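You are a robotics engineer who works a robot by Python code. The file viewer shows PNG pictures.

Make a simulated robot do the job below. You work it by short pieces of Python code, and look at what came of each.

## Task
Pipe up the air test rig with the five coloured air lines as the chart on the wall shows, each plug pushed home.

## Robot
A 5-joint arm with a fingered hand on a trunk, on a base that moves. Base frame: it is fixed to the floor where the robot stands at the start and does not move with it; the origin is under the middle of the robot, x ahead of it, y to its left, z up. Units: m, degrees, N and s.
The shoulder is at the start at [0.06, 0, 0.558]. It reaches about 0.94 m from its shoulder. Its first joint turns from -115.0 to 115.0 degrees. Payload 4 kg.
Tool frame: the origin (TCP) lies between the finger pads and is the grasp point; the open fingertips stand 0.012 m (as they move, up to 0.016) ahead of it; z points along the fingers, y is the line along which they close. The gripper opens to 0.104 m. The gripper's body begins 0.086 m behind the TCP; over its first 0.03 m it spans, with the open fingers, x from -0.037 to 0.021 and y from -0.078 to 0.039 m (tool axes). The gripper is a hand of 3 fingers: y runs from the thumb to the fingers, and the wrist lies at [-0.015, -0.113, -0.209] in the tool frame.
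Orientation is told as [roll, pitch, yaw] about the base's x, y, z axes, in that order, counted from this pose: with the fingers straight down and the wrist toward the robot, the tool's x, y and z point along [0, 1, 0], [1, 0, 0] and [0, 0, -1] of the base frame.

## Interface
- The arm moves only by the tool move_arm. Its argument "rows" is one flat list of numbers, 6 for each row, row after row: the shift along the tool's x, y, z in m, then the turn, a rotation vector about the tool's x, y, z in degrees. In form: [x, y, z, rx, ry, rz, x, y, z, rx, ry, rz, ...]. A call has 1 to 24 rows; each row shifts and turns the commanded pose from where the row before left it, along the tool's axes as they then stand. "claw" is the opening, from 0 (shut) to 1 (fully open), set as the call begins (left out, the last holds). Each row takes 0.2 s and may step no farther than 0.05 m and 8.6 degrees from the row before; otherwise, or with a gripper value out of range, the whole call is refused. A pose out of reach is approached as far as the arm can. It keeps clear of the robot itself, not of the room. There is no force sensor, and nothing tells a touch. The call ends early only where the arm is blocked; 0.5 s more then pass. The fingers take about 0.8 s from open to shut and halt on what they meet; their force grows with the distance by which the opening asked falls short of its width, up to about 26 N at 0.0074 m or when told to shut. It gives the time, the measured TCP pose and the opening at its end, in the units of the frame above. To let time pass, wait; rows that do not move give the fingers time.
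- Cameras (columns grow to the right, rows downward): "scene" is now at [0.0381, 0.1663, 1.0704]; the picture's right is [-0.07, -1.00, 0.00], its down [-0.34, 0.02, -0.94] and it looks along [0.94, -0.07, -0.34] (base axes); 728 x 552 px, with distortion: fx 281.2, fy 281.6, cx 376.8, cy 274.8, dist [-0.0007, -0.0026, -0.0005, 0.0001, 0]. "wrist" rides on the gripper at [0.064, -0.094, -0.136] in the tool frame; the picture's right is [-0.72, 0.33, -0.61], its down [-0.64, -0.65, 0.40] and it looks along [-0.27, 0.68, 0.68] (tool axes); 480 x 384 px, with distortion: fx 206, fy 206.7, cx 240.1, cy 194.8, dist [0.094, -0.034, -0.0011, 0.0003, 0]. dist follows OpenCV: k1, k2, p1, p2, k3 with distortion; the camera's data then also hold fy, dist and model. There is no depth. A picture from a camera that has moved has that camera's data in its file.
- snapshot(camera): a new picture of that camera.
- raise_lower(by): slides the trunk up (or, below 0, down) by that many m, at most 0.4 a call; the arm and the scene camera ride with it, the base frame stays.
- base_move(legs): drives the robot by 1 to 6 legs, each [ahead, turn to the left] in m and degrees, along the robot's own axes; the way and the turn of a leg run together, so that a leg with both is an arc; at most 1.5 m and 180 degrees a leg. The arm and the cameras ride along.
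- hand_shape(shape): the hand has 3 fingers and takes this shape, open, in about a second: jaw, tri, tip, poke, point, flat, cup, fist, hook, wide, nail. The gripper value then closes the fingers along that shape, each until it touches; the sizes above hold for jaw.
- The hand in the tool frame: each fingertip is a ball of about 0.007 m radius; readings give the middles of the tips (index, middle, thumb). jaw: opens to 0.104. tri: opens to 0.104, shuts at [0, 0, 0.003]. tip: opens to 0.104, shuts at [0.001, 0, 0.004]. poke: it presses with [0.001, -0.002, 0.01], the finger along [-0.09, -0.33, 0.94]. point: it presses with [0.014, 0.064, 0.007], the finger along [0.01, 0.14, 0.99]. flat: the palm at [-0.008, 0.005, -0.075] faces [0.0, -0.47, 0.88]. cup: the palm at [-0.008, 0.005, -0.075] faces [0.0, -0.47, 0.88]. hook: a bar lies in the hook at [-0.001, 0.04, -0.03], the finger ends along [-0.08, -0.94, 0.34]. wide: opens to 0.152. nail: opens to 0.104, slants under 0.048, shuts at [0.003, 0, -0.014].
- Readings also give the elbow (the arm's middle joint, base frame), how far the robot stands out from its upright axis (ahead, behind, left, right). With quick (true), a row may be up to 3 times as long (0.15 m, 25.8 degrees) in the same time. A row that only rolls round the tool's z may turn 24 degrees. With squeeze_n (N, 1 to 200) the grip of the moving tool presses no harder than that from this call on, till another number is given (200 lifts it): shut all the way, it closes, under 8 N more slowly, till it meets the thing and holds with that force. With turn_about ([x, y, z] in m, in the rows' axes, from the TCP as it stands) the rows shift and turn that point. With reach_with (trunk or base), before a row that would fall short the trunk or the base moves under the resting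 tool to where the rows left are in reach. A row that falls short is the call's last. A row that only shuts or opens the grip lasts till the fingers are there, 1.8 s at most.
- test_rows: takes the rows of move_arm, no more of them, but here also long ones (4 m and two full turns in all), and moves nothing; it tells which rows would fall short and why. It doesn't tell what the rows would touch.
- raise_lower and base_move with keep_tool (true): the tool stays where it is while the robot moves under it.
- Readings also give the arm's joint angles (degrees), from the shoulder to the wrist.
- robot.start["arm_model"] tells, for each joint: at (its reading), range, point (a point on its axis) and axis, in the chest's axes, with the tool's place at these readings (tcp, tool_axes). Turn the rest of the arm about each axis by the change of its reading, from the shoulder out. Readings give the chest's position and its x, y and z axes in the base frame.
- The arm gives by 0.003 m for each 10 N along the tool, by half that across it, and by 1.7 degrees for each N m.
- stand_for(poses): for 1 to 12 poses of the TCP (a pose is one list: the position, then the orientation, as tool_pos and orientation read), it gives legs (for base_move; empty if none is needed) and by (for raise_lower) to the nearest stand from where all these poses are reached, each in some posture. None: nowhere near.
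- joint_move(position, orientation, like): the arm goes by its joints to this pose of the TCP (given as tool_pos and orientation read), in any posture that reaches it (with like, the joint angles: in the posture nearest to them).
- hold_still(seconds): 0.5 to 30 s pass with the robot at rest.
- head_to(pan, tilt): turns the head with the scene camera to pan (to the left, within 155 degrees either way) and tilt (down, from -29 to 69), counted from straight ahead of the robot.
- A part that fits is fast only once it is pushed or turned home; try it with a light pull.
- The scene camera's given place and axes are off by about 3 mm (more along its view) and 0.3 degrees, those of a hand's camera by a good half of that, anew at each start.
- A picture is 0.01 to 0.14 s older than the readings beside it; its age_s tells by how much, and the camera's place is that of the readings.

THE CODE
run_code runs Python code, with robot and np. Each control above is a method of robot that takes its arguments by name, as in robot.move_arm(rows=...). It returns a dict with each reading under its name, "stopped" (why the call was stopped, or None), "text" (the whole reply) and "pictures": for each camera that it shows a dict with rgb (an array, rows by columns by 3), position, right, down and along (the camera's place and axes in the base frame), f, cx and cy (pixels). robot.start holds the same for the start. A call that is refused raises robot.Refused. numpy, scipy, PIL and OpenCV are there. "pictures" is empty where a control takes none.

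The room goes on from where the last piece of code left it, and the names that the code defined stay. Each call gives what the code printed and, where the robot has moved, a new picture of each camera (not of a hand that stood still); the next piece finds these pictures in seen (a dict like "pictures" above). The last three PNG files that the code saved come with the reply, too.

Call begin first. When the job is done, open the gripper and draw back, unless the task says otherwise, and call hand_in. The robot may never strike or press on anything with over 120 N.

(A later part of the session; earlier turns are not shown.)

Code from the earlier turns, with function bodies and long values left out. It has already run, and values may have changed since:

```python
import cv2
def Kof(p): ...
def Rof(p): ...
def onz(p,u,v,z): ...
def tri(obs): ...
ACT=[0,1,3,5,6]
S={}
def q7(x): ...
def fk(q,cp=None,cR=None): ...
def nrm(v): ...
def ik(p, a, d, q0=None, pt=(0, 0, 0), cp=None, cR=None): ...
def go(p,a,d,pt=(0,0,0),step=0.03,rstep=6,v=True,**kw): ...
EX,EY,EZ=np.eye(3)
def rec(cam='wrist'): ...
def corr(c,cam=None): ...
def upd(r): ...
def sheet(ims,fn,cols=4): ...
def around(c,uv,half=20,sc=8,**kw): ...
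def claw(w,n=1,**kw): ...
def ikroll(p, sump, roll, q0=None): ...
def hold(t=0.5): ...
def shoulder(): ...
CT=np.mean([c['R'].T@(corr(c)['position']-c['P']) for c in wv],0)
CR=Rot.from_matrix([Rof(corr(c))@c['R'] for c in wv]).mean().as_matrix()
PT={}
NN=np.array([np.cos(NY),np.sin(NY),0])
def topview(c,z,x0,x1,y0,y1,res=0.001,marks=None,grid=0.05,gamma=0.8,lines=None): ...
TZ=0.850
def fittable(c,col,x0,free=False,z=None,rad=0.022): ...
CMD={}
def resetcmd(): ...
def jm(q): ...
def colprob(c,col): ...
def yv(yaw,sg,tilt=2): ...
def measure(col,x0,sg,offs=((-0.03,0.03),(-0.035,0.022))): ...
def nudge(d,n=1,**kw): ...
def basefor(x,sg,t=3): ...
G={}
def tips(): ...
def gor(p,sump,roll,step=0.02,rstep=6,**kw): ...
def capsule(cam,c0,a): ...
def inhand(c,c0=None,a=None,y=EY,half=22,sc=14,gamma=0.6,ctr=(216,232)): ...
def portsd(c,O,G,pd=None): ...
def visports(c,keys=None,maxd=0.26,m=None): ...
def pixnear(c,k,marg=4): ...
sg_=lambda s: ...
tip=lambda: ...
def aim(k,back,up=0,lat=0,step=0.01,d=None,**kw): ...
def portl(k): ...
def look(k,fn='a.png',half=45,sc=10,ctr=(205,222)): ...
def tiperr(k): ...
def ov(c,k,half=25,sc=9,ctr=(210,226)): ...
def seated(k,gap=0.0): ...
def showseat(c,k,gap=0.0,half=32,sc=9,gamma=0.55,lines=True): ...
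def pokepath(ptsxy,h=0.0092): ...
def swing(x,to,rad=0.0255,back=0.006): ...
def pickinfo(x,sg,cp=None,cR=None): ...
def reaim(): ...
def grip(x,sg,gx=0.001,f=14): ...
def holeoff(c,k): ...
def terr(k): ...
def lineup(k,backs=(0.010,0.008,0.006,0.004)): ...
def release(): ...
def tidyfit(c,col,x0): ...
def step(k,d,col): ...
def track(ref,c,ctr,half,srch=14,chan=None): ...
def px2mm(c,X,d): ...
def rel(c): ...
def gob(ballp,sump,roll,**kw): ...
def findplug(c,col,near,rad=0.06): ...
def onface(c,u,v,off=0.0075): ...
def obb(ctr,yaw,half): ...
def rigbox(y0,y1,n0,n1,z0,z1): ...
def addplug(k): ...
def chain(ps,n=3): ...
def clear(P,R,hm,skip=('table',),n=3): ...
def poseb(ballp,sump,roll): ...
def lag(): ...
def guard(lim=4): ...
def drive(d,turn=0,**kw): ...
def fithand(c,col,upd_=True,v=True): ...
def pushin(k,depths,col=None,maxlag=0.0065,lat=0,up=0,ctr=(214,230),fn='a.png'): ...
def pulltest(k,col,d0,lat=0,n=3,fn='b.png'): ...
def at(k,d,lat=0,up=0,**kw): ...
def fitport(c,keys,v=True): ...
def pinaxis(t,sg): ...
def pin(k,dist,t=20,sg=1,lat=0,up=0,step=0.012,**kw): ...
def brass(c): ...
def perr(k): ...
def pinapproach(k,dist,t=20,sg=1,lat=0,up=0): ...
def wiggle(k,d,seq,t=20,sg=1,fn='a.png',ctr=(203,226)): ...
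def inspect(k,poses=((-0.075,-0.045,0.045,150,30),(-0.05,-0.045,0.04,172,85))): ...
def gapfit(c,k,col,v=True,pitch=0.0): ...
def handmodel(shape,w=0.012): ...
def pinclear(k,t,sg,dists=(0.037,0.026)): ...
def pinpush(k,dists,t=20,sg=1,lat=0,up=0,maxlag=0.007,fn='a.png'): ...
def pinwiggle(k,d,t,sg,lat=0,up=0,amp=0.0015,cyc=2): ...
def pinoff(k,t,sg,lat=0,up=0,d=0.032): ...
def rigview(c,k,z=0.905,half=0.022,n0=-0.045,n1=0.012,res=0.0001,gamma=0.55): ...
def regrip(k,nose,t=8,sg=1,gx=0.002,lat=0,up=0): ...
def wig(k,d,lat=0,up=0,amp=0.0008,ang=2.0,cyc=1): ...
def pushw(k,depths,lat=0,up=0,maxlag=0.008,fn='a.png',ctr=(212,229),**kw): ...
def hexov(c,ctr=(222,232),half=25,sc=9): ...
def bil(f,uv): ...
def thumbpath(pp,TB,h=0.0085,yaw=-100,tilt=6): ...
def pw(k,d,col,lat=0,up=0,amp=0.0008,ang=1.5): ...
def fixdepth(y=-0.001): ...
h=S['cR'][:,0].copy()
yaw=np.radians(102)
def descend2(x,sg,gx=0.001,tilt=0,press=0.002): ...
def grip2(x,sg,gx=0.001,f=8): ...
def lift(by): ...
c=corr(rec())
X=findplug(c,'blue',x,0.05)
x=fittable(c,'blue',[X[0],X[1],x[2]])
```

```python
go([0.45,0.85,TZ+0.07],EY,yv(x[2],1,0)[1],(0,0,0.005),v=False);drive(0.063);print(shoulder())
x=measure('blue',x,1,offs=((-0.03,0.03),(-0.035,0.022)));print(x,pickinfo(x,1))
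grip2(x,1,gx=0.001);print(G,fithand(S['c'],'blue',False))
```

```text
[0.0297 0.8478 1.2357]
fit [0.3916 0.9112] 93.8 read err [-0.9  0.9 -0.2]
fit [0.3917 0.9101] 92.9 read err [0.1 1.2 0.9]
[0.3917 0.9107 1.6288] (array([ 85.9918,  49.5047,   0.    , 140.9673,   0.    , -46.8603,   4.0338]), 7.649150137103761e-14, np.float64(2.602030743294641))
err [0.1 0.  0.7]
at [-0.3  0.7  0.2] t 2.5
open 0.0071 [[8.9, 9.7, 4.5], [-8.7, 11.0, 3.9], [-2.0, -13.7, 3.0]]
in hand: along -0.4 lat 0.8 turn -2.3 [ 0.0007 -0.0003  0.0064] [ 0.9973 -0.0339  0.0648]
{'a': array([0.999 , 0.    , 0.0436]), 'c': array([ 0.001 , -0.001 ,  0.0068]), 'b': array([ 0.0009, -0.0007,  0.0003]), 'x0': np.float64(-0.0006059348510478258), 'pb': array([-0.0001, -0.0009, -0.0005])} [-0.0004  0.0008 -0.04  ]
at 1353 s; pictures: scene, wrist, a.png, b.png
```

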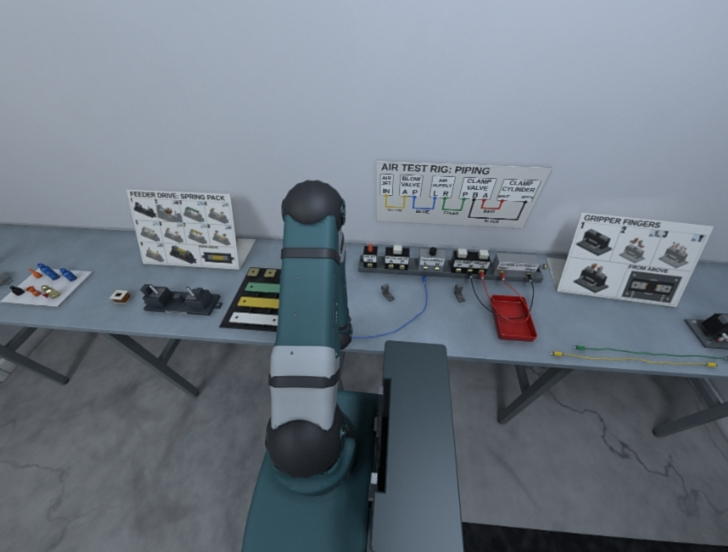

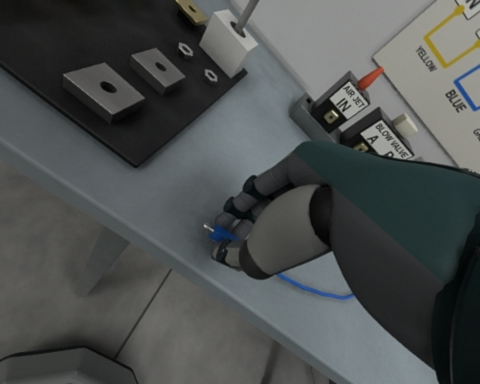

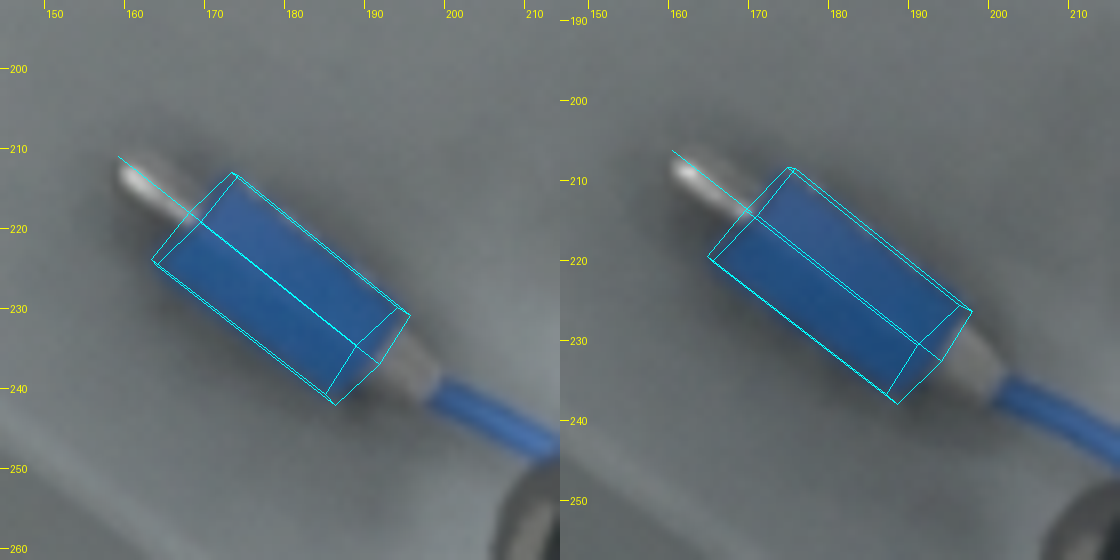

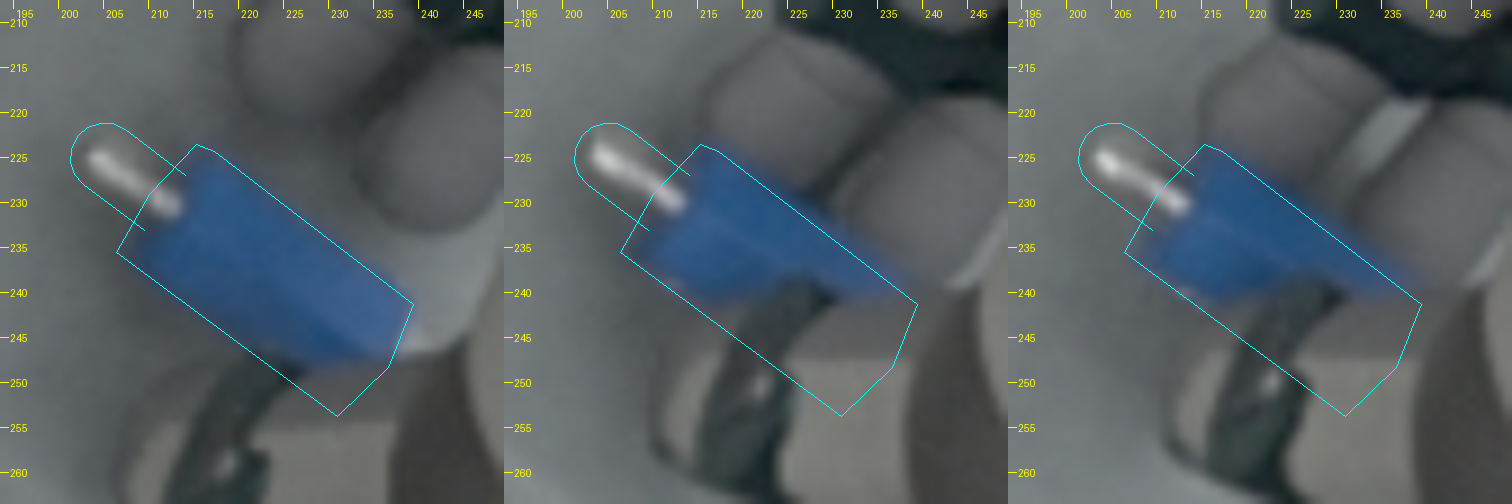

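```python
gor([0.41,0.93,0.92],146,5,step=0.015)
gor([0.40,1.02,0.94],148,22,step=0.015);hold();tips()
cS=rec('scene');sheet([topview(cS,TZ+0.004,0.33,0.74,0.5,1.15,0.0008,grid=0.1)],'a.png',1)
```

```text
open 0.0078 [[8.0, 9.4, 3.3], [-8.7, 11.0, 3.9], [-2.0, -13.7, 3.0]]
at 1356 s; pictures: scene, wrist, a.png
```

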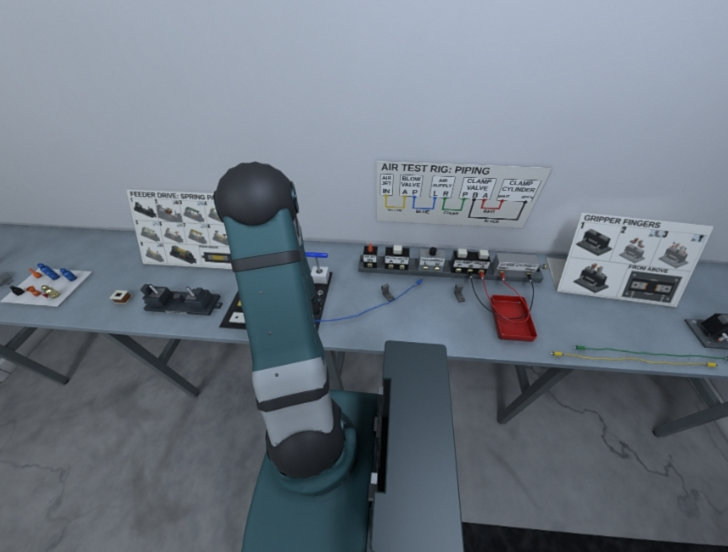

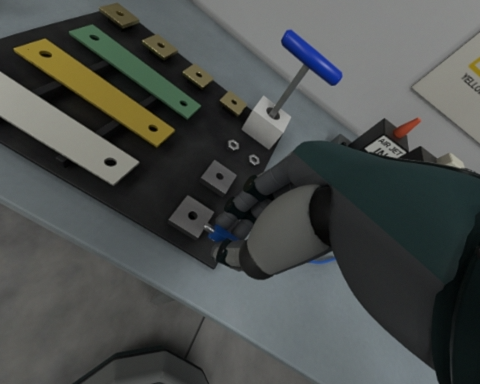

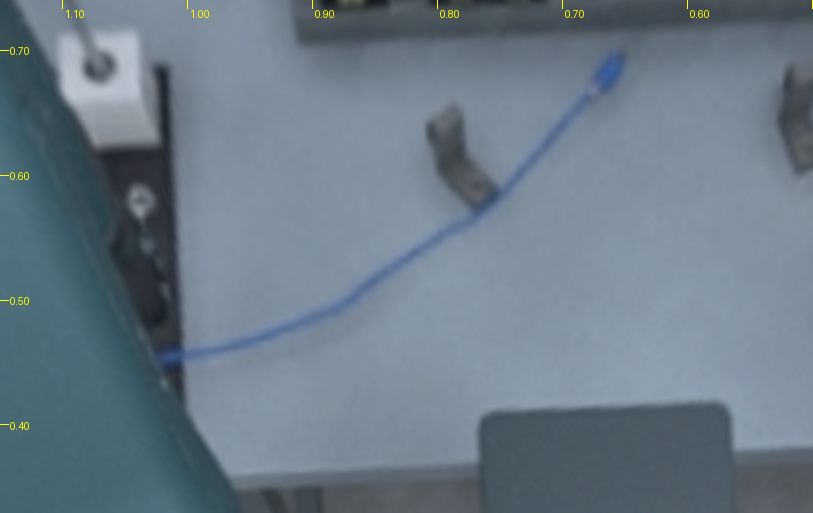

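```python
gor([0.42,0.96,1.04],146,30,step=0.015);gor([0.43,0.90,1.12],138,50,step=0.015)
drive(-0.12);gor([0.47,0.75,1.20],125,70,step=0.015);hold();tips()
drive(-0.08);gor([0.49,0.66,1.29],112,85,step=0.012);hold();tips();print(shoulder(),S['p'])
c=corr(rec());print(fithand(c,'blue',False))
```

```text
Traceback (most recent call last):
  File "code153", line 1, in <module>
    gor([0.42,0.96,1.04],146,30,step=0.015);gor([0.43,0.90,1.12],138,50,step=0.015)
                                            ~~~^^^^^^^^^^^^^^^^^^^^^^^^^^^^^^^^^^^^
  File "code41", line 9, in gor
    if e>5e-4 or abs(q[5])>114: raise Exception(f'unreachable {f} {q} {e}')
                                ^^^^^^^^^^^^^^^^^^^^^^^^^^^^^^^^^^^^^^^^^^^
Exception: unreachable 0.7142857142857143 [ 87.8183   1.7405   0.     147.       0.      -8.4262  44.2286] 0.0018093724356433223
at 1359 s; pictures: scene, wrist
```

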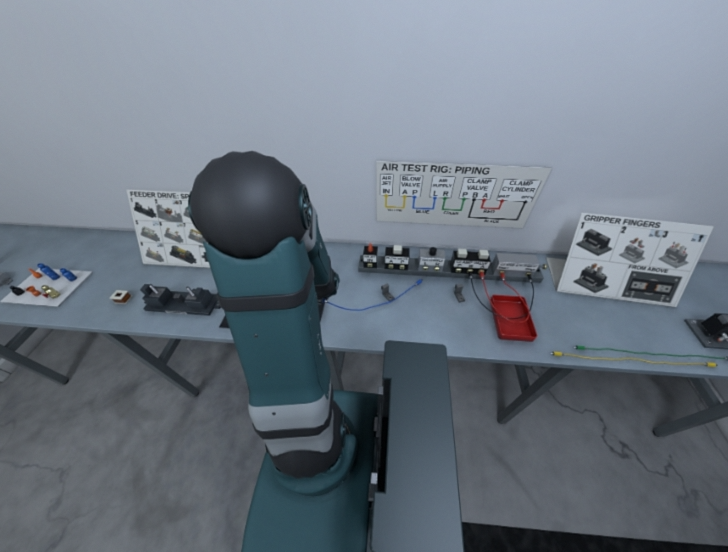

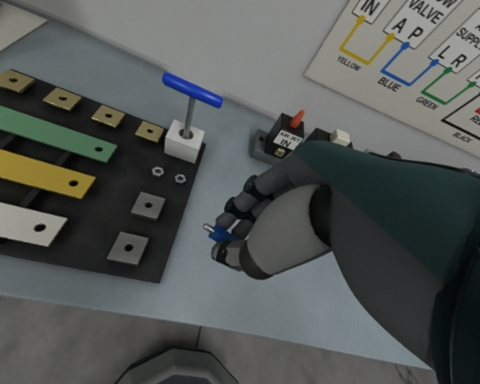

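```python
def lift(by,**kw):
    upd(robot.raise_lower(by=float(by),**kw));hold();resetcmd();q,e=ikroll(S['p'],S['q'][1]+S['q'][3]+S['q'][5],S['q'][6]);jm(q);print(shoulder())
gor([0.48,0.89,1.12],142,45,step=0.015)
lift(-0.139,keep_tool=True)
drive(-0.12);gor([0.50,0.74,1.20],125,70,step=0.015);hold();tips()
drive(-0.08);gor([0.50,0.66,1.28],112,85,step=0.012);hold();tips();print(shoulder(),S['p'])
c=corr(rec());print(fithand(c,'blue',False))
```

```text
[0.0315 0.85   1.0979]
Traceback (most recent call last):
  File "code154", line 5, in <module>
    drive(-0.12);gor([0.50,0.74,1.20],125,70,step=0.015);hold();tips()
                 ~~~^^^^^^^^^^^^^^^^^^^^^^^^^^^^^^^^^^^^
  File "code41", line 9, in gor
    if e>5e-4 or abs(q[5])>114: raise Exception(f'unreachable {f} {q} {e}')
                                ^^^^^^^^^^^^^^^^^^^^^^^^^^^^^^^^^^^^^^^^^^^
Exception: unreachable 1.0 [ 96.1753 -18.       0.     130.2067   0.      12.7933  70.    ] 0.005978938610212611
at 1369 s; pictures: scene, wrist
```

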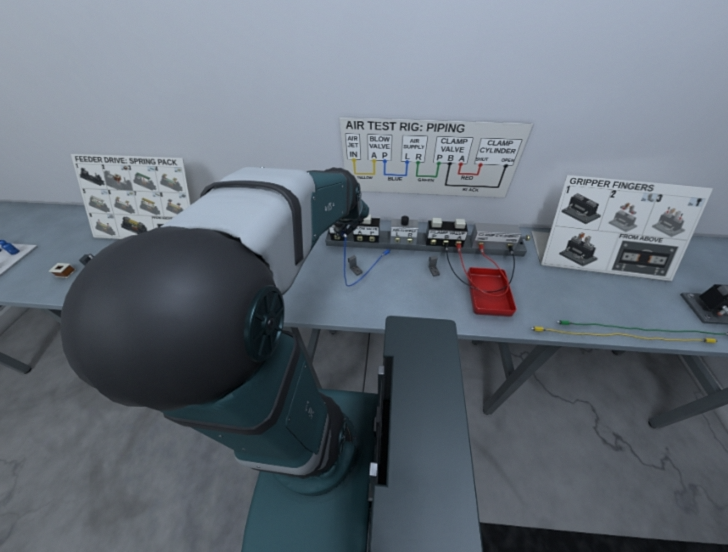

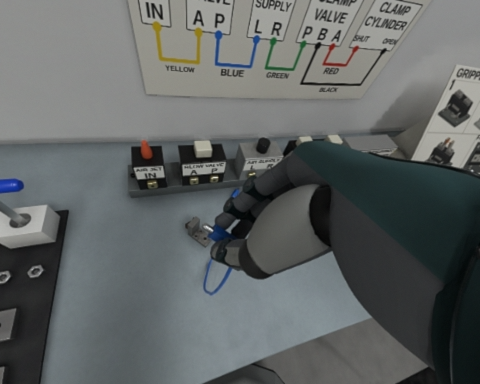

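```python
gor([0.51,0.71,1.12],122,80,step=0.015);drive(-0.05)
lift(0.12);print(S['p']);lift(0.10);print(S['p']);tips()
upd(robot.hold_still(seconds=1.0));cS=rec('scene');around(cS,(370,260),110,4,gamma=0.8).save('a.png')
```

```text
[0.0387 0.681  1.2196]
[0.5151 0.6632 1.2391]
[0.0389 0.6822 1.317 ]
[0.5171 0.6639 1.3382]
open 0.0062 [[9.1, 9.0, 3.8], [-8.7, 10.8, 5.0], [-0.9, -13.1, 2.6]]
at 1386 s; pictures: scene, wrist, a.png
```

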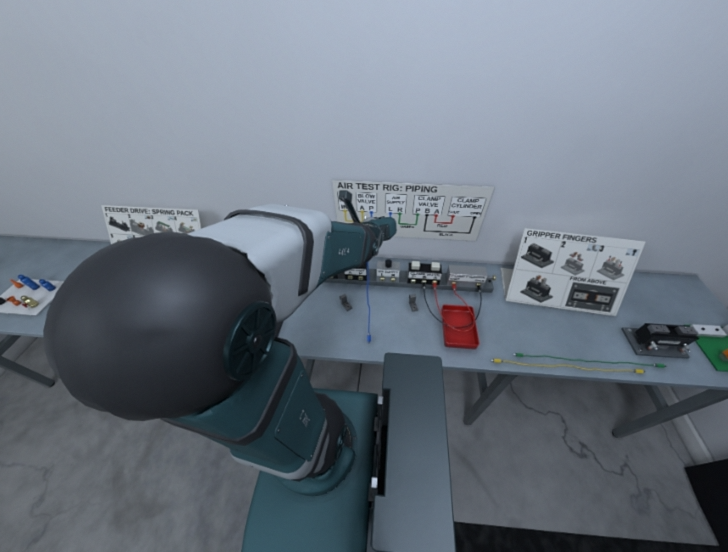

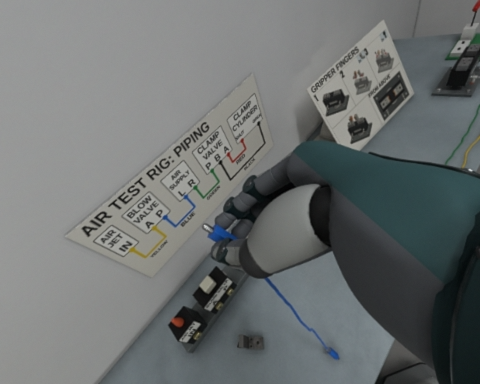

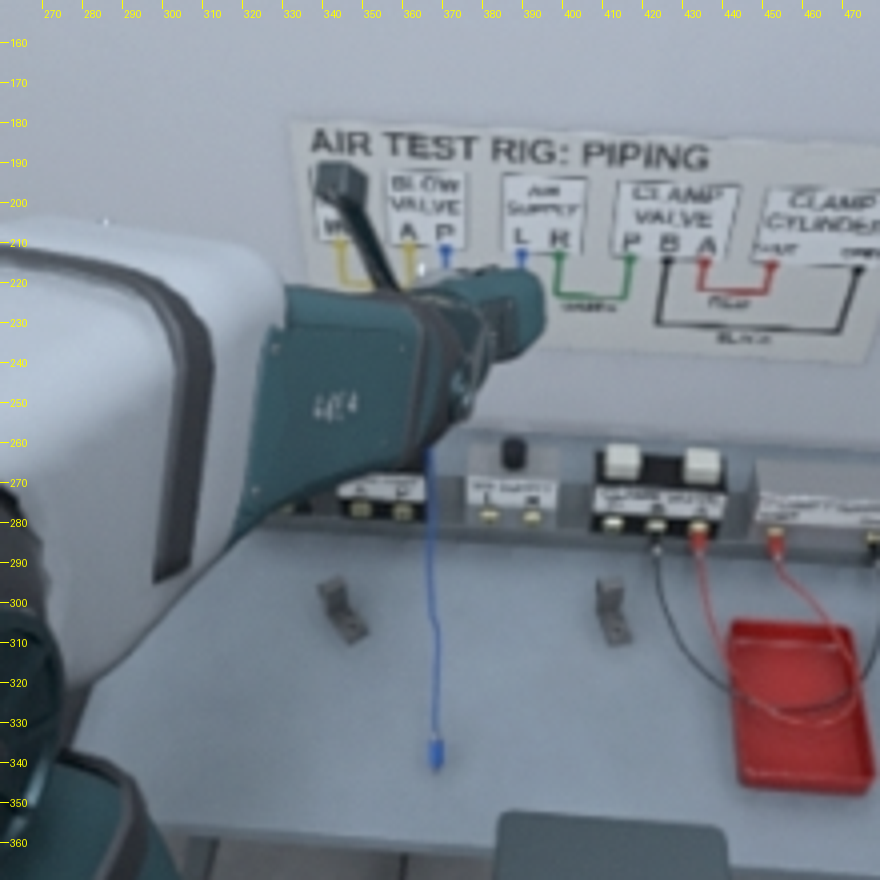

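```python
def ray(c,u,v): X=onz(c,u,v,0.5);return c['position'],nrm(X-c['position'])
def tri2(r1,r2):
    (p1,d1),(p2,d2)=r1,r2;t=np.linalg.lstsq(np.c_[d1,-d2],p2-p1,rcond=None)[0];return (p1+d1*t[0]+p2+d2*t[1])/2,np.linalg.norm(p1+d1*t[0]-p2-d2*t[1])
cw=corr(rec())
print(tri2(ray(cS,368.3,337.5),ray(cw,333,353)),S['p'],fithand(cw,'blue',False))
inhand(cw,G['c'],G['a'],half=28,sc=9,ctr=(222,236)).save('a.png')
```

```text
Traceback (most recent call last):
  File "code2", line 25, in onz
    o,d=ray(p,u,v); return o+d*(z-o[2])/d[2]
        ~~~^^^^^^^
  File "code156", line 1, in ray
    def ray(c,u,v): X=onz(c,u,v,0.5);return c['position'],nrm(X-c['position'])
                      ~~~^^^^^^^^^^^
  File "code2", line 25, in onz
    o,d=ray(p,u,v); return o+d*(z-o[2])/d[2]
        ~~~^^^^^^^
  File "code156", line 1, in ray
    def ray(c,u,v): X=onz(c,u,v,0.5);return c['position'],nrm(X-c['position'])
                      ~~~^^^^^^^^^^^
RecursionError: maximum recursion depth exceeded
at 1386 s; pictures: none, as the robot has not moved
```

```python
def ray(p,u,v):
    n=cv2.undistortPoints(np.array([[[u,v]]],float),Kof(p),np.array(p['dist'],float))[0,0]
    d=Rof(p).T@np.array([n[0],n[1],1]); return np.array(p['position']),d/np.linalg.norm(d)
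print(tri([(cS,368.3,337.5),(cw,333,353)]),S['p'],fithand(cw,'blue',False))
inhand(cw,G['c'],G['a'],half=28,sc=9,ctr=(222,236)).save('a.png')
```

```text
in hand: along 0.1 lat 0.7 turn -3.0 [ 0.0011 -0.0004  0.0064] [ 0.9965 -0.0442  0.0712]
(array([0.4515, 0.6613, 0.8764]), [0.0017, 0.0017]) [0.5171 0.6639 1.3383] [ 0.0001  0.0007 -0.0522]
at 1386 s; pictures: a.png
```

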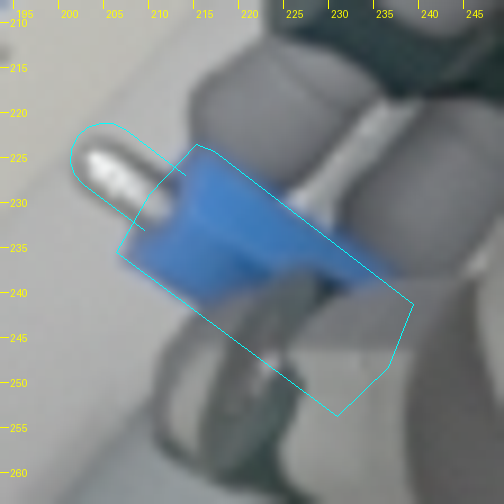

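```python
gor([0.54,0.66,1.365],122,80,step=0.008);drive(-0.09);gor([0.565,0.485,1.365],122,80,step=0.008);upd(robot.hold_still(seconds=2.0));print(shoulder())
cS=rec('scene');cw=corr(rec())
sheet([around(cS,(400,300),60,6,gamma=0.8),around(cw,(320,340),60,6,gamma=0.8)],'a.png',2)
```

```text
[0.0444 0.5908 1.3167]
at 1398 s; pictures: scene, wrist, a.png
```

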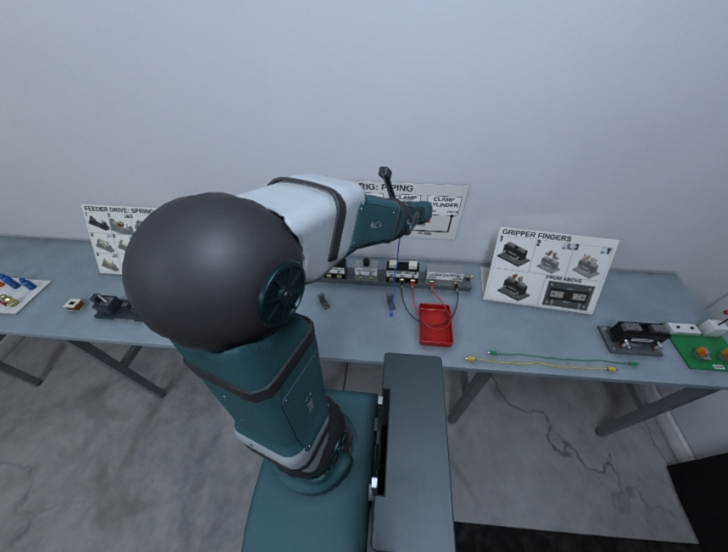

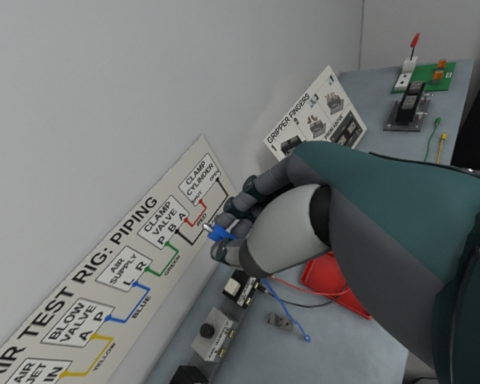

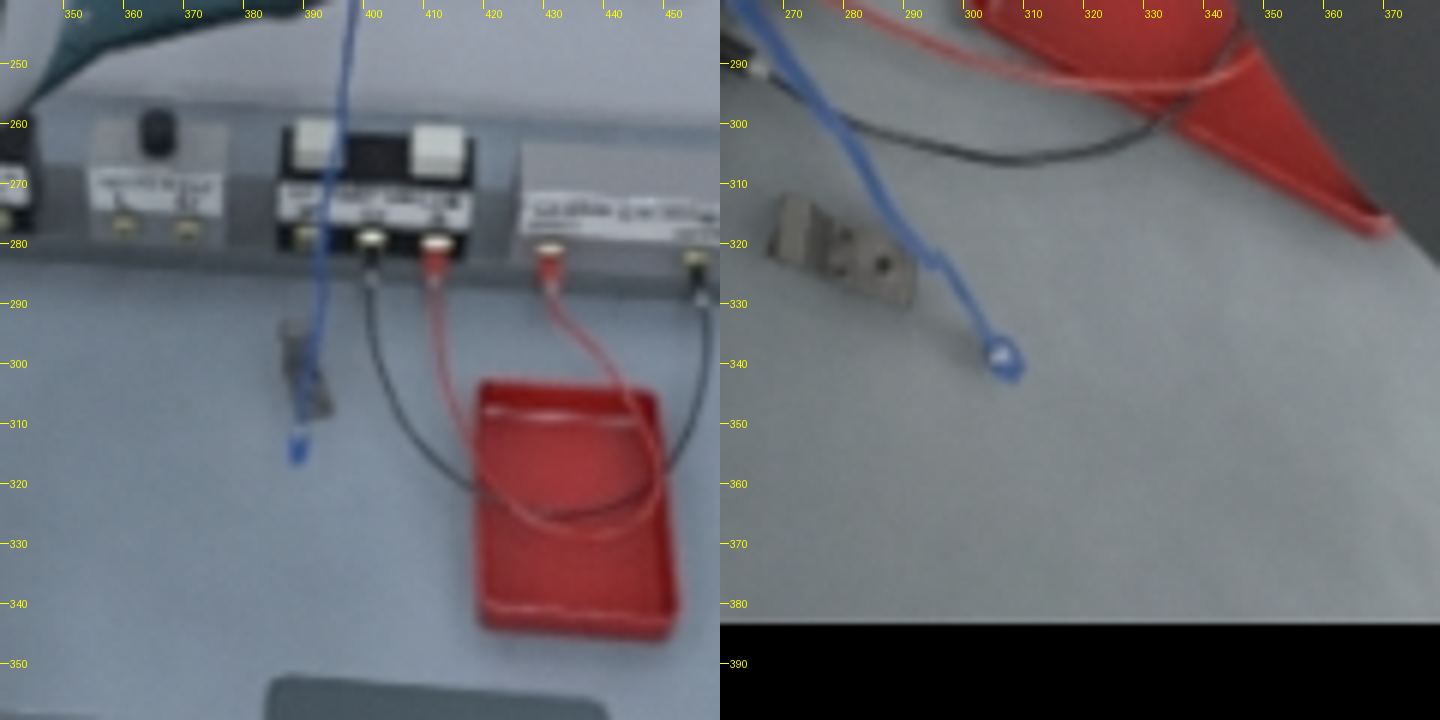

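```python
def hang(col='blue',z=0.90):
    c=corr(rec());f=colprob(c,col);f[:300]=0;m=(f>0.5).astype(np.uint8);dt=cv2.distanceTransform(m,cv2.DIST_L2,5);v,u=np.unravel_index(np.argmax(cv2.GaussianBlur(dt,(0,0),1.5)*(np.arange(384)[:,None]>318)),dt.shape)
    return onz(c,u,v,z)
for i in range(4): print(hang())
upd(robot.hold_still(seconds=6.0))
for i in range(4): print(hang())
```

```text
[1.103  0.8105 0.9   ]
[1.103  0.8105 0.9   ]
[1.103  0.8105 0.9   ]
[1.103  0.8105 0.9   ]
[1.103  0.8105 0.9   ]
[1.103  0.8105 0.9   ]
[1.103  0.8105 0.9   ]
[1.103  0.8105 0.9   ]
at 1404 s; pictures: scene, wrist
```

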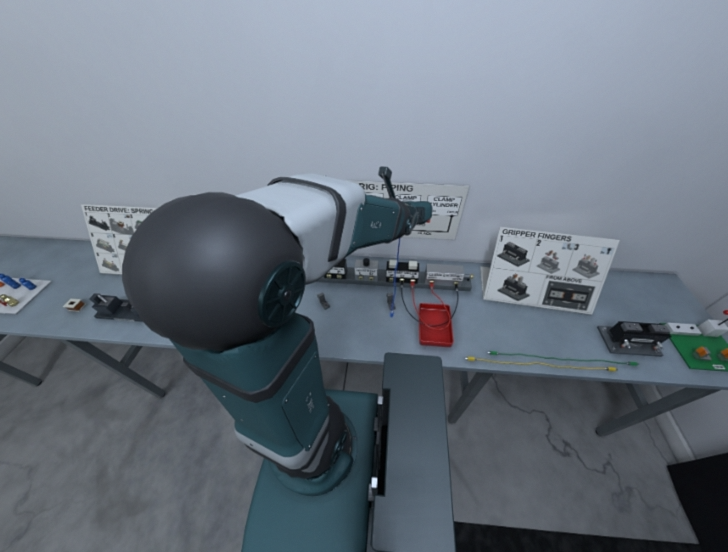

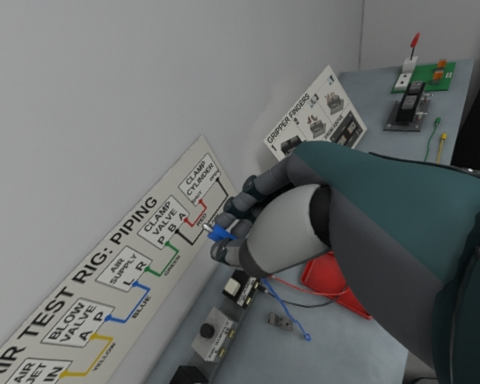

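```python
cS=rec('scene');cw=corr(rec());X,e=tri([(cS,391.5,313),(cw,307,337)]);print(X,e,S['p'])
dxy=np.array([0.505,0.475])-X[:2];p=CMD['p'].copy();p[:2]+=dxy;print(p)
gor(p,122,80,step=0.004);upd(robot.hold_still(seconds=2.0))
z0=p[2]-(X[2]-0.873)
gor([p[0],p[1],z0],122,80,step=0.005)
gor([p[0],p[1]+0.05,z0-0.015],122,80,step=0.005)
gor([p[0]-0.01,p[1]+0.13,z0-0.075],125,75,step=0.008);hold()
cS=rec('scene');cw=corr(rec())
topview(cS,TZ+0.004,0.36,0.74,0.3,0.85,0.0008,grid=0.05).save('a.png')
```

```text
[0.5573 0.4984 0.8971] [0.0004, 0.0004] [0.567  0.4866 1.365 ]
[0.5127 0.4616 1.365 ]
Traceback (most recent call last):
  File "code161", line 3, in <module>
    gor(p,122,80,step=0.004);upd(robot.hold_still(seconds=2.0))
    ~~~^^^^^^^^^^^^^^^^^^^^^
  File "code41", line 9, in gor
    if e>5e-4 or abs(q[5])>114: raise Exception(f'unreachable {f} {q} {e}')
                                ^^^^^^^^^^^^^^^^^^^^^^^^^^^^^^^^^^^^^^^^^^^
Exception: unreachable 1.0 [112.     -11.8432   0.     136.4849   0.      -2.6417  80.    ] 0.0027221488971371664
at 1404 s; pictures: none, as the robot has not moved
```

```python
drive(-0.03)
gor(p,122,80,step=0.004);upd(robot.hold_still(seconds=2.0))
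z0=p[2]-(X[2]-0.873)
gor([p[0],p[1],z0],122,80,step=0.005)
gor([p[0],p[1]+0.05,z0-0.015],122,80,step=0.005)
gor([p[0]-0.0,p[1]+0.13,z0-0.075],125,75,step=0.008);hold()
cS=rec('scene');cw=corr(rec())
topview(cS,TZ+0.004,0.36,0.74,0.3,0.85,0.0008,grid=0.05).save('a.png')
```

```text
at 1423 s; pictures: scene, wrist, a.png
```

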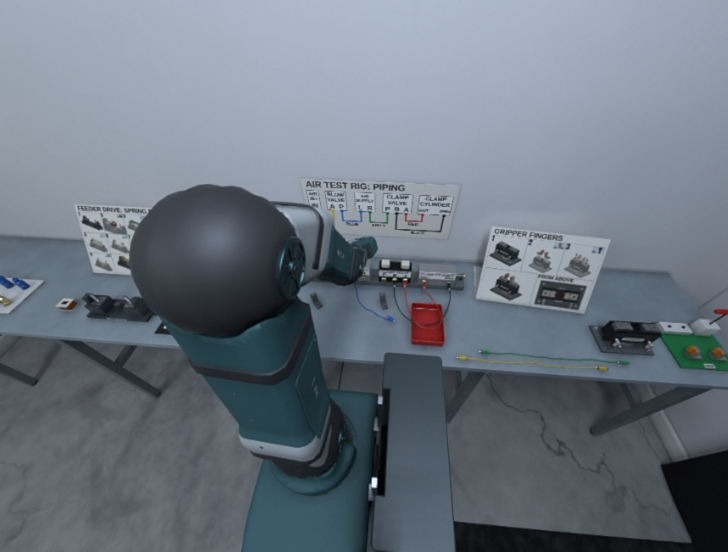

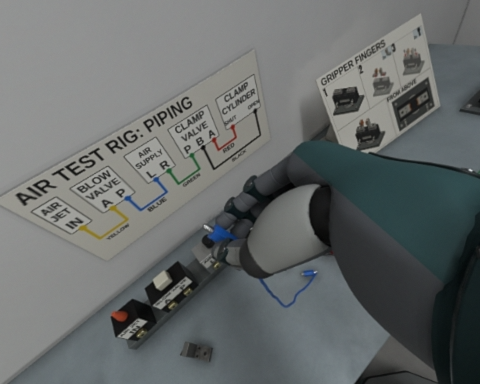

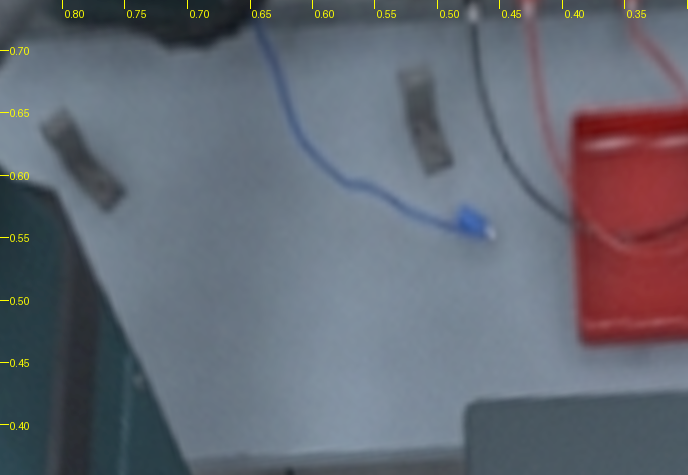

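```python
drive(0.09);lift(-0.05);drive(0.08);lift(-0.07)
gor([0.47,0.84,1.11],140,55,step=0.01);lift(-0.099,keep_tool=True)
gor([0.47,0.885,1.05],150,45,step=0.01);hold();tips()
cS=rec('scene');topview(cS,TZ+0.004,0.36,0.74,0.3,0.85,0.0008,grid=0.05).save('a.png')
```

```text
[0.0392 0.6519 1.2674]
[0.0365 0.7301 1.1971]
[0.0362 0.7309 1.0993]
open 0.007 [[8.5, 9.8, 4.5], [-7.6, 11.6, 3.3], [-0.1, -12.5, 3.6]]
at 1447 s; pictures: scene, wrist, a.png
```

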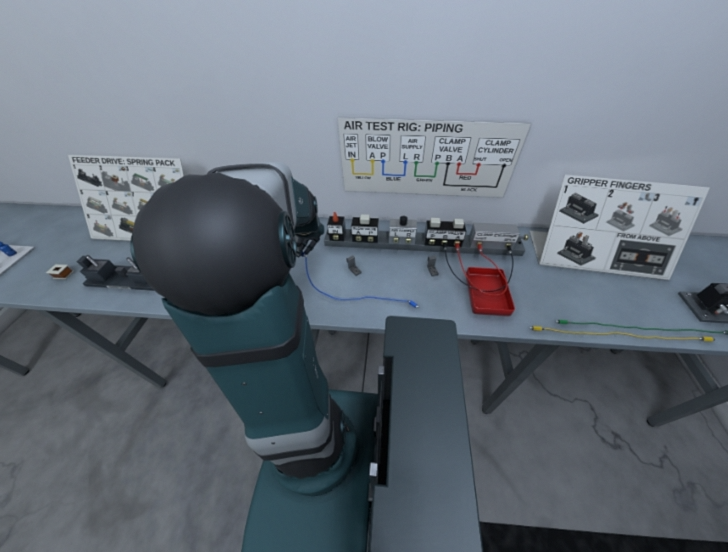

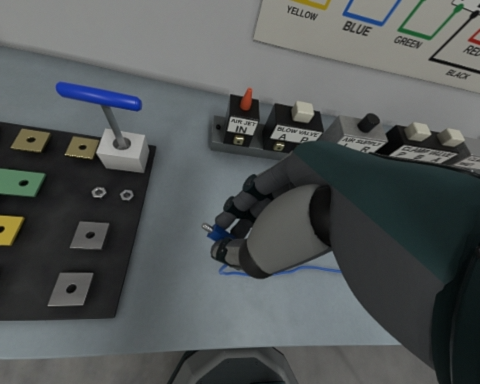

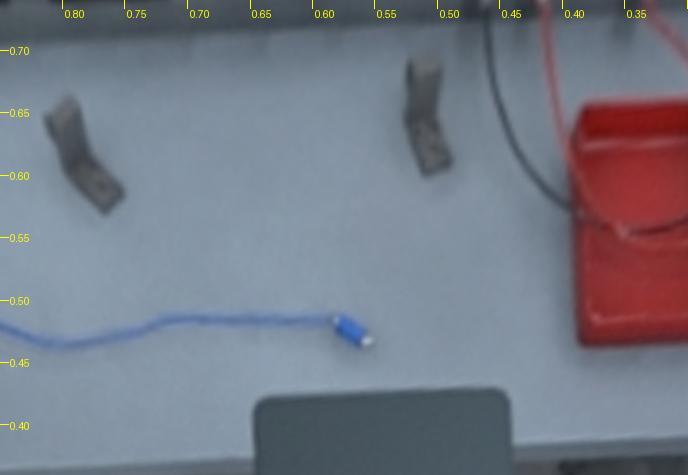

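```python
gor([0.58,0.80,1.03],165,70,step=0.012);hold();c1=rec('scene')
k='bP';cw=corr(rec());fithand(cw,'blue');fixdepth();print(G)
gor([0.64,0.735,0.98],175,85,step=0.012);hold();c2=rec('scene');tips()
sheet([topview(cc,TZ+0.004,0.36,0.74,0.35,0.85,0.0008,grid=0.05) for cc in (c1,c2)],'a.png',2)
```

```text
in hand: along 0.5 lat 0.2 turn -3.3 [ 0.0015 -0.0008  0.0067] [ 0.9961 -0.0485  0.0739]
c [ 0.0016 -0.001   0.0064] a [ 0.9961 -0.0485  0.0739]
{'a': array([ 0.9961, -0.0485,  0.0739]), 'c': array([ 0.0016, -0.001 ,  0.0064]), 'b': array([ 0.0009, -0.0007,  0.0003]), 'x0': np.float64(-0.0006059348510478258), 'pb': array([-0.0001, -0.0009, -0.0005])}
open 0.0074 [[8.5, 9.8, 4.5], [-8.6, 11.4, 2.9], [-0.1, -12.5, 3.6]]
at 1453 s; pictures: scene, wrist, a.png
```

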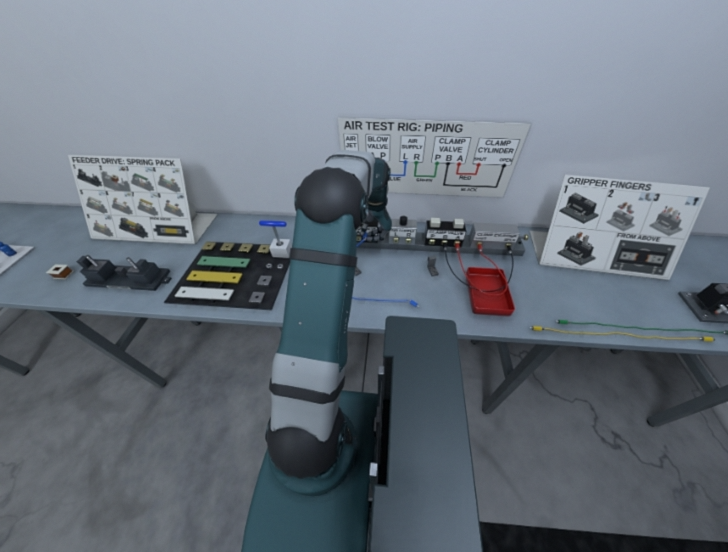

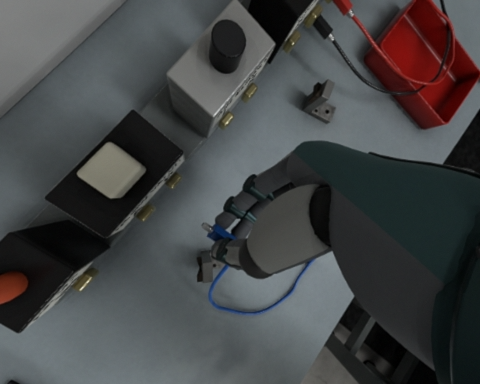

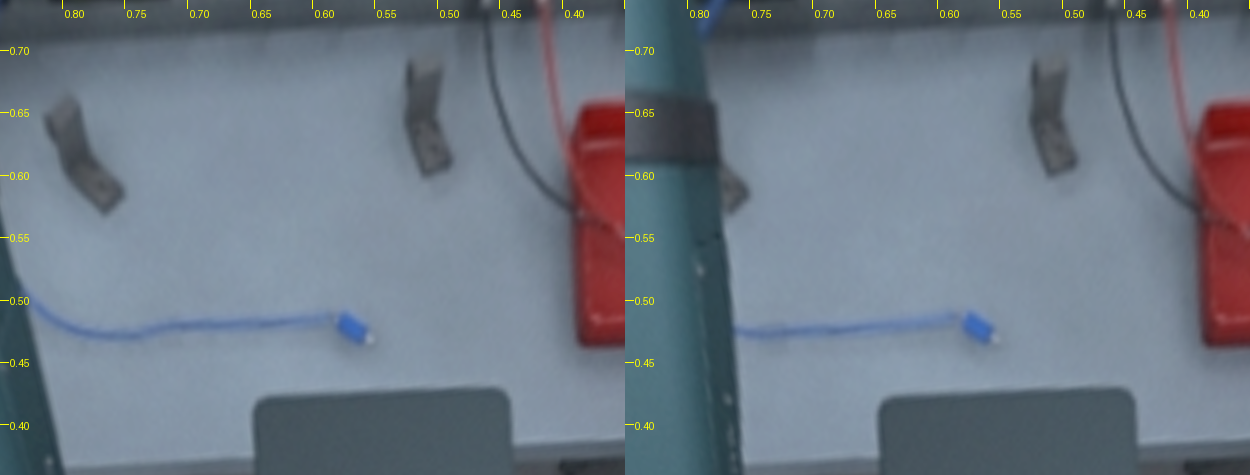

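```python
G['a']=nrm(np.array([0.996,-0.06,0.06]))
q,e=ik(PT[k]+NN*0.006,G['a'],NN,q7([90,45,70,50,90]),tip());print(q[ACT],clear(*fk(q)[:2],handmodel('tri',0.01),skip=(),n=5))
aim(k,0.025,0.055,-0.035);aim(k,0.018,0.01,-0.025);aim(k,0.012,0.002,-0.003);lineup(k,backs=(0.009,0.007,0.005,0.003));tips();c=S['c']
sheet([ov(c,k),inhand(c,G['c'],G['a'],half=25,sc=9,ctr=(210,226))],'a.png',2);print(fithand(c,'blue',False))
```

```text
[95.8152 53.6389 62.3886 62.9552 88.5632] [('portbP', 3.6), ('blocks', 8.5), ('buttons', 12.1), ('portL', 18.7), ('rail', 20.4)]
go err mm [-1.5475 -2.2551 -1.3505] deg 0.36 q [99.7 44.7 69.7 64.8 84.9] open 0.0074
go err mm [ 0.3262 -0.8525  0.8824] deg 0.29 q [98.5 49.  69.3 60.8 86. ] open 0.0074
go err mm [-1.5472 -1.307   1.7824] deg 0.29 q [96.5 50.  68.9 60.3 88. ] open 0.0074
bias [[-1.3, -1.7, 1.8], [-0.9, -1.1, 1.5], [0.2, -0.8, 1.3], [-0.1, -0.6, -0.7]] [-0.5 -1.1  1. ]
open 0.0074 [[8.5, 9.8, 4.5], [-9.0, 11.9, 3.8], [0.7, -12.3, 3.1]]
in hand: along -2.3 lat 0.5 turn -1.1 [-0.0007 -0.0004  0.006 ] [ 0.9946 -0.0768  0.0701]
[-0.0023  0.0005 -0.0196]
at 1462 s; pictures: scene, wrist, a.png
```

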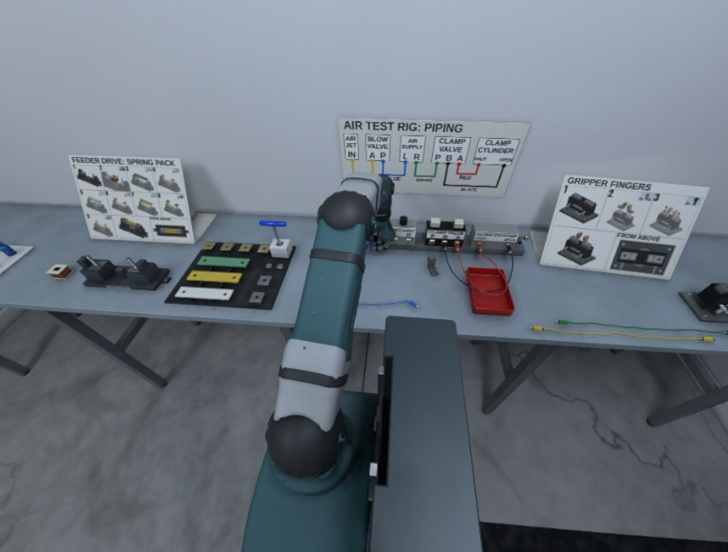

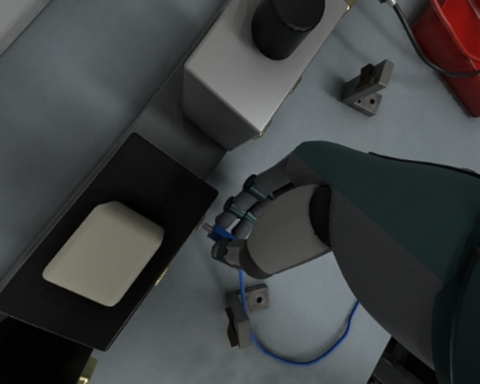

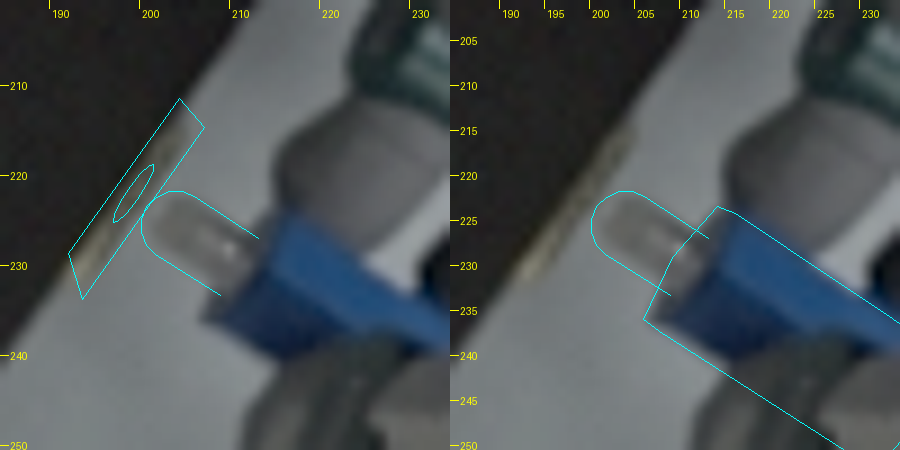

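```python
pushin(k,[-0.001,0.001,0.003,0.005,0.0065],col='blue',maxlag=0.002,lat=-0.0003);tips()
```

```text
want -1.0 got [-0.3  1.8 -1.5] lag -0.7 slip -2.0 lat 0.6 turn -1.0 => nose -2.3 open 0.0074
want 1.0 got [ 0.6  0.3 -0.8] lag 0.4 slip -2.6 lat 0.6 turn -1.0 => nose -1.9 open 0.0074
want 3.0 got [ 2.8  0.8 -0.2] lag 0.2 slip -2.6 lat 0.5 turn -1.0 => nose 0.2 open 0.0063
want 5.0 got [ 3.4  0.4 -1.3] lag 1.6 slip -3.6 lat 0.4 turn -1.8 => nose -0.2 open 0.0063
want 6.5 got [ 5.6  0.5 -0.3] lag 0.9 slip -3.9 lat 0.4 turn -1.9 => nose 1.7 open 0.0068
open 0.0068 [[8.0, 9.7, 4.4], [-9.0, 11.9, 3.8], [-1.2, -10.8, 2.6]]
at 1468 s; pictures: scene, wrist, a.png
```

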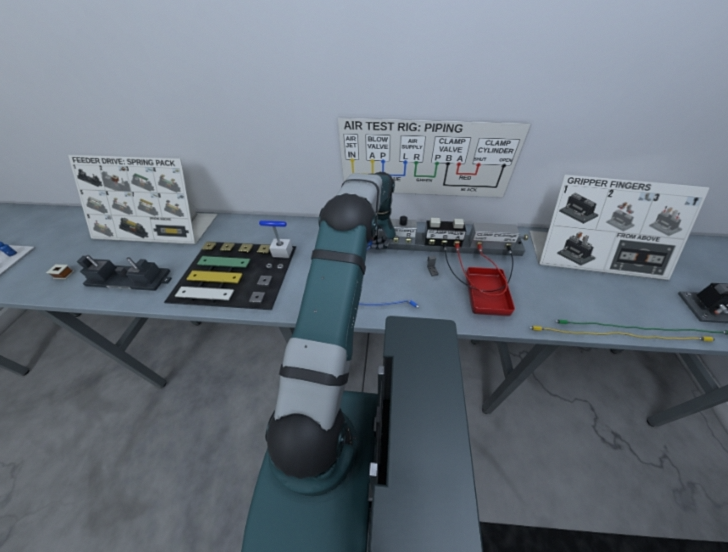

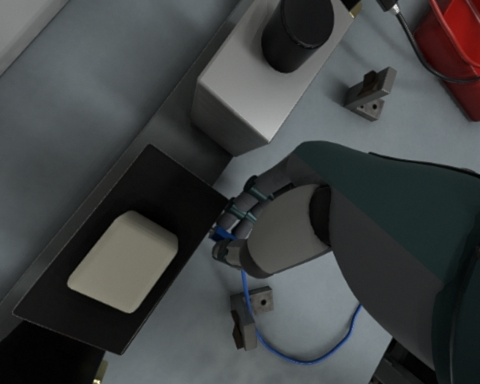

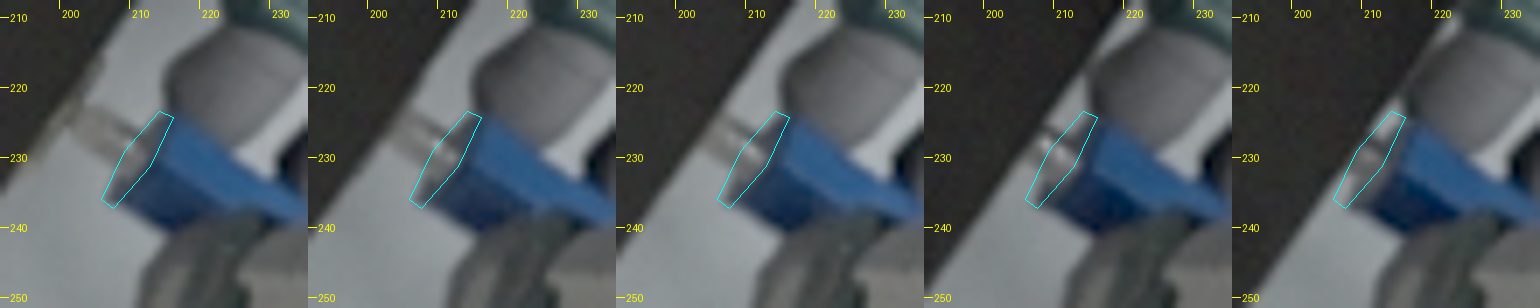

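```python
cs=[]
for d in (0.007,0.0085):
    c,m,x_=pw(k,d,'blue',lat=-0.0003,amp=0.0006,ang=1.0);cs.append(c)
sheet([hexov(c,ctr=(212,229),half=20) for c in cs]+[rigview(cs[-1],k,res=0.00015)],'a.png',3)
```

```text
want 7.0 got [ 6.  -0.4  0. ] lag 1.0 slip -4.1 lat 0.1 turn -2.8 => nose 1.9 open 0.0072 [[7.5, 9.3, 4.2], [-9.0, 10.6, 3.6], [0.1, -13.1, 3.0]]
want 8.5 got [ 7.1 -1.  -0.9] lag 1.4 slip -4.4 lat -0.1 turn -2.7 => nose 2.7 open 0.0048 [[8.8, 8.6, 5.4], [-8.7, 10.4, 2.9], [-1.7, -12.4, 3.0]]
at 1474 s; pictures: scene, wrist, a.png
```

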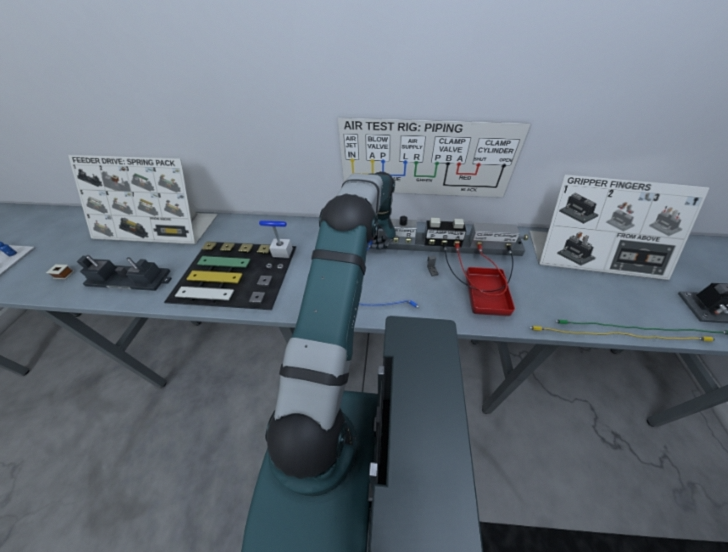

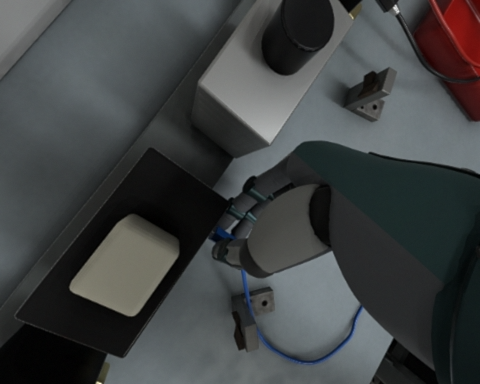

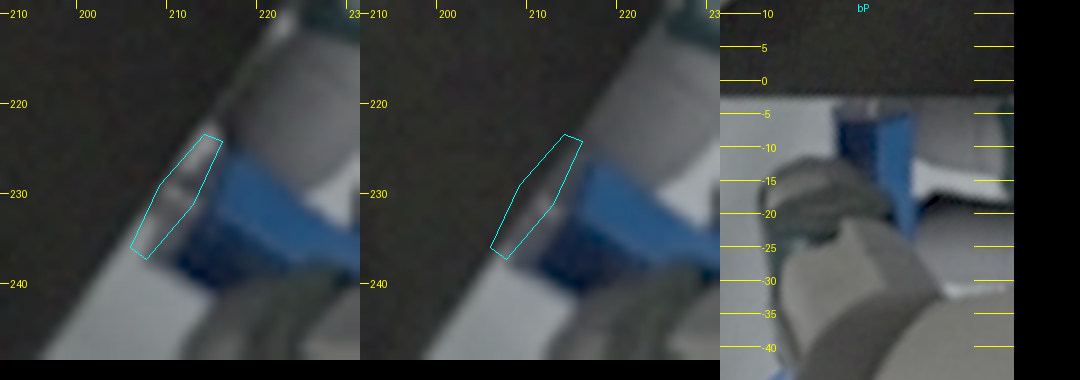

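```python
def regrip2(k,nose,sg,t=10,gx=0.002,lat=0,up=0):
    claw(0.022);hold();cs=[corr(rec())]
    G['a']=pinaxis(t,sg);G['c']=np.array([gx*sg,-0.001,0.0036])
    at(k,nose,lat,up,step=0.002);m,cm=terr(k);print('hand',(1000*m).round(1));cs.append(S['c']);return cs
cs=regrip2(k,0.005,1,lat=-0.0005)
sheet([hexov(c,ctr=(214,230),half=24) for c in cs]+[rigview(cs[-1],k,res=0.00013)],'a.png',3)
```

```text
hand [ 4.9 -0.7 -1.2]
at 1477 s; pictures: scene, wrist, a.png
```

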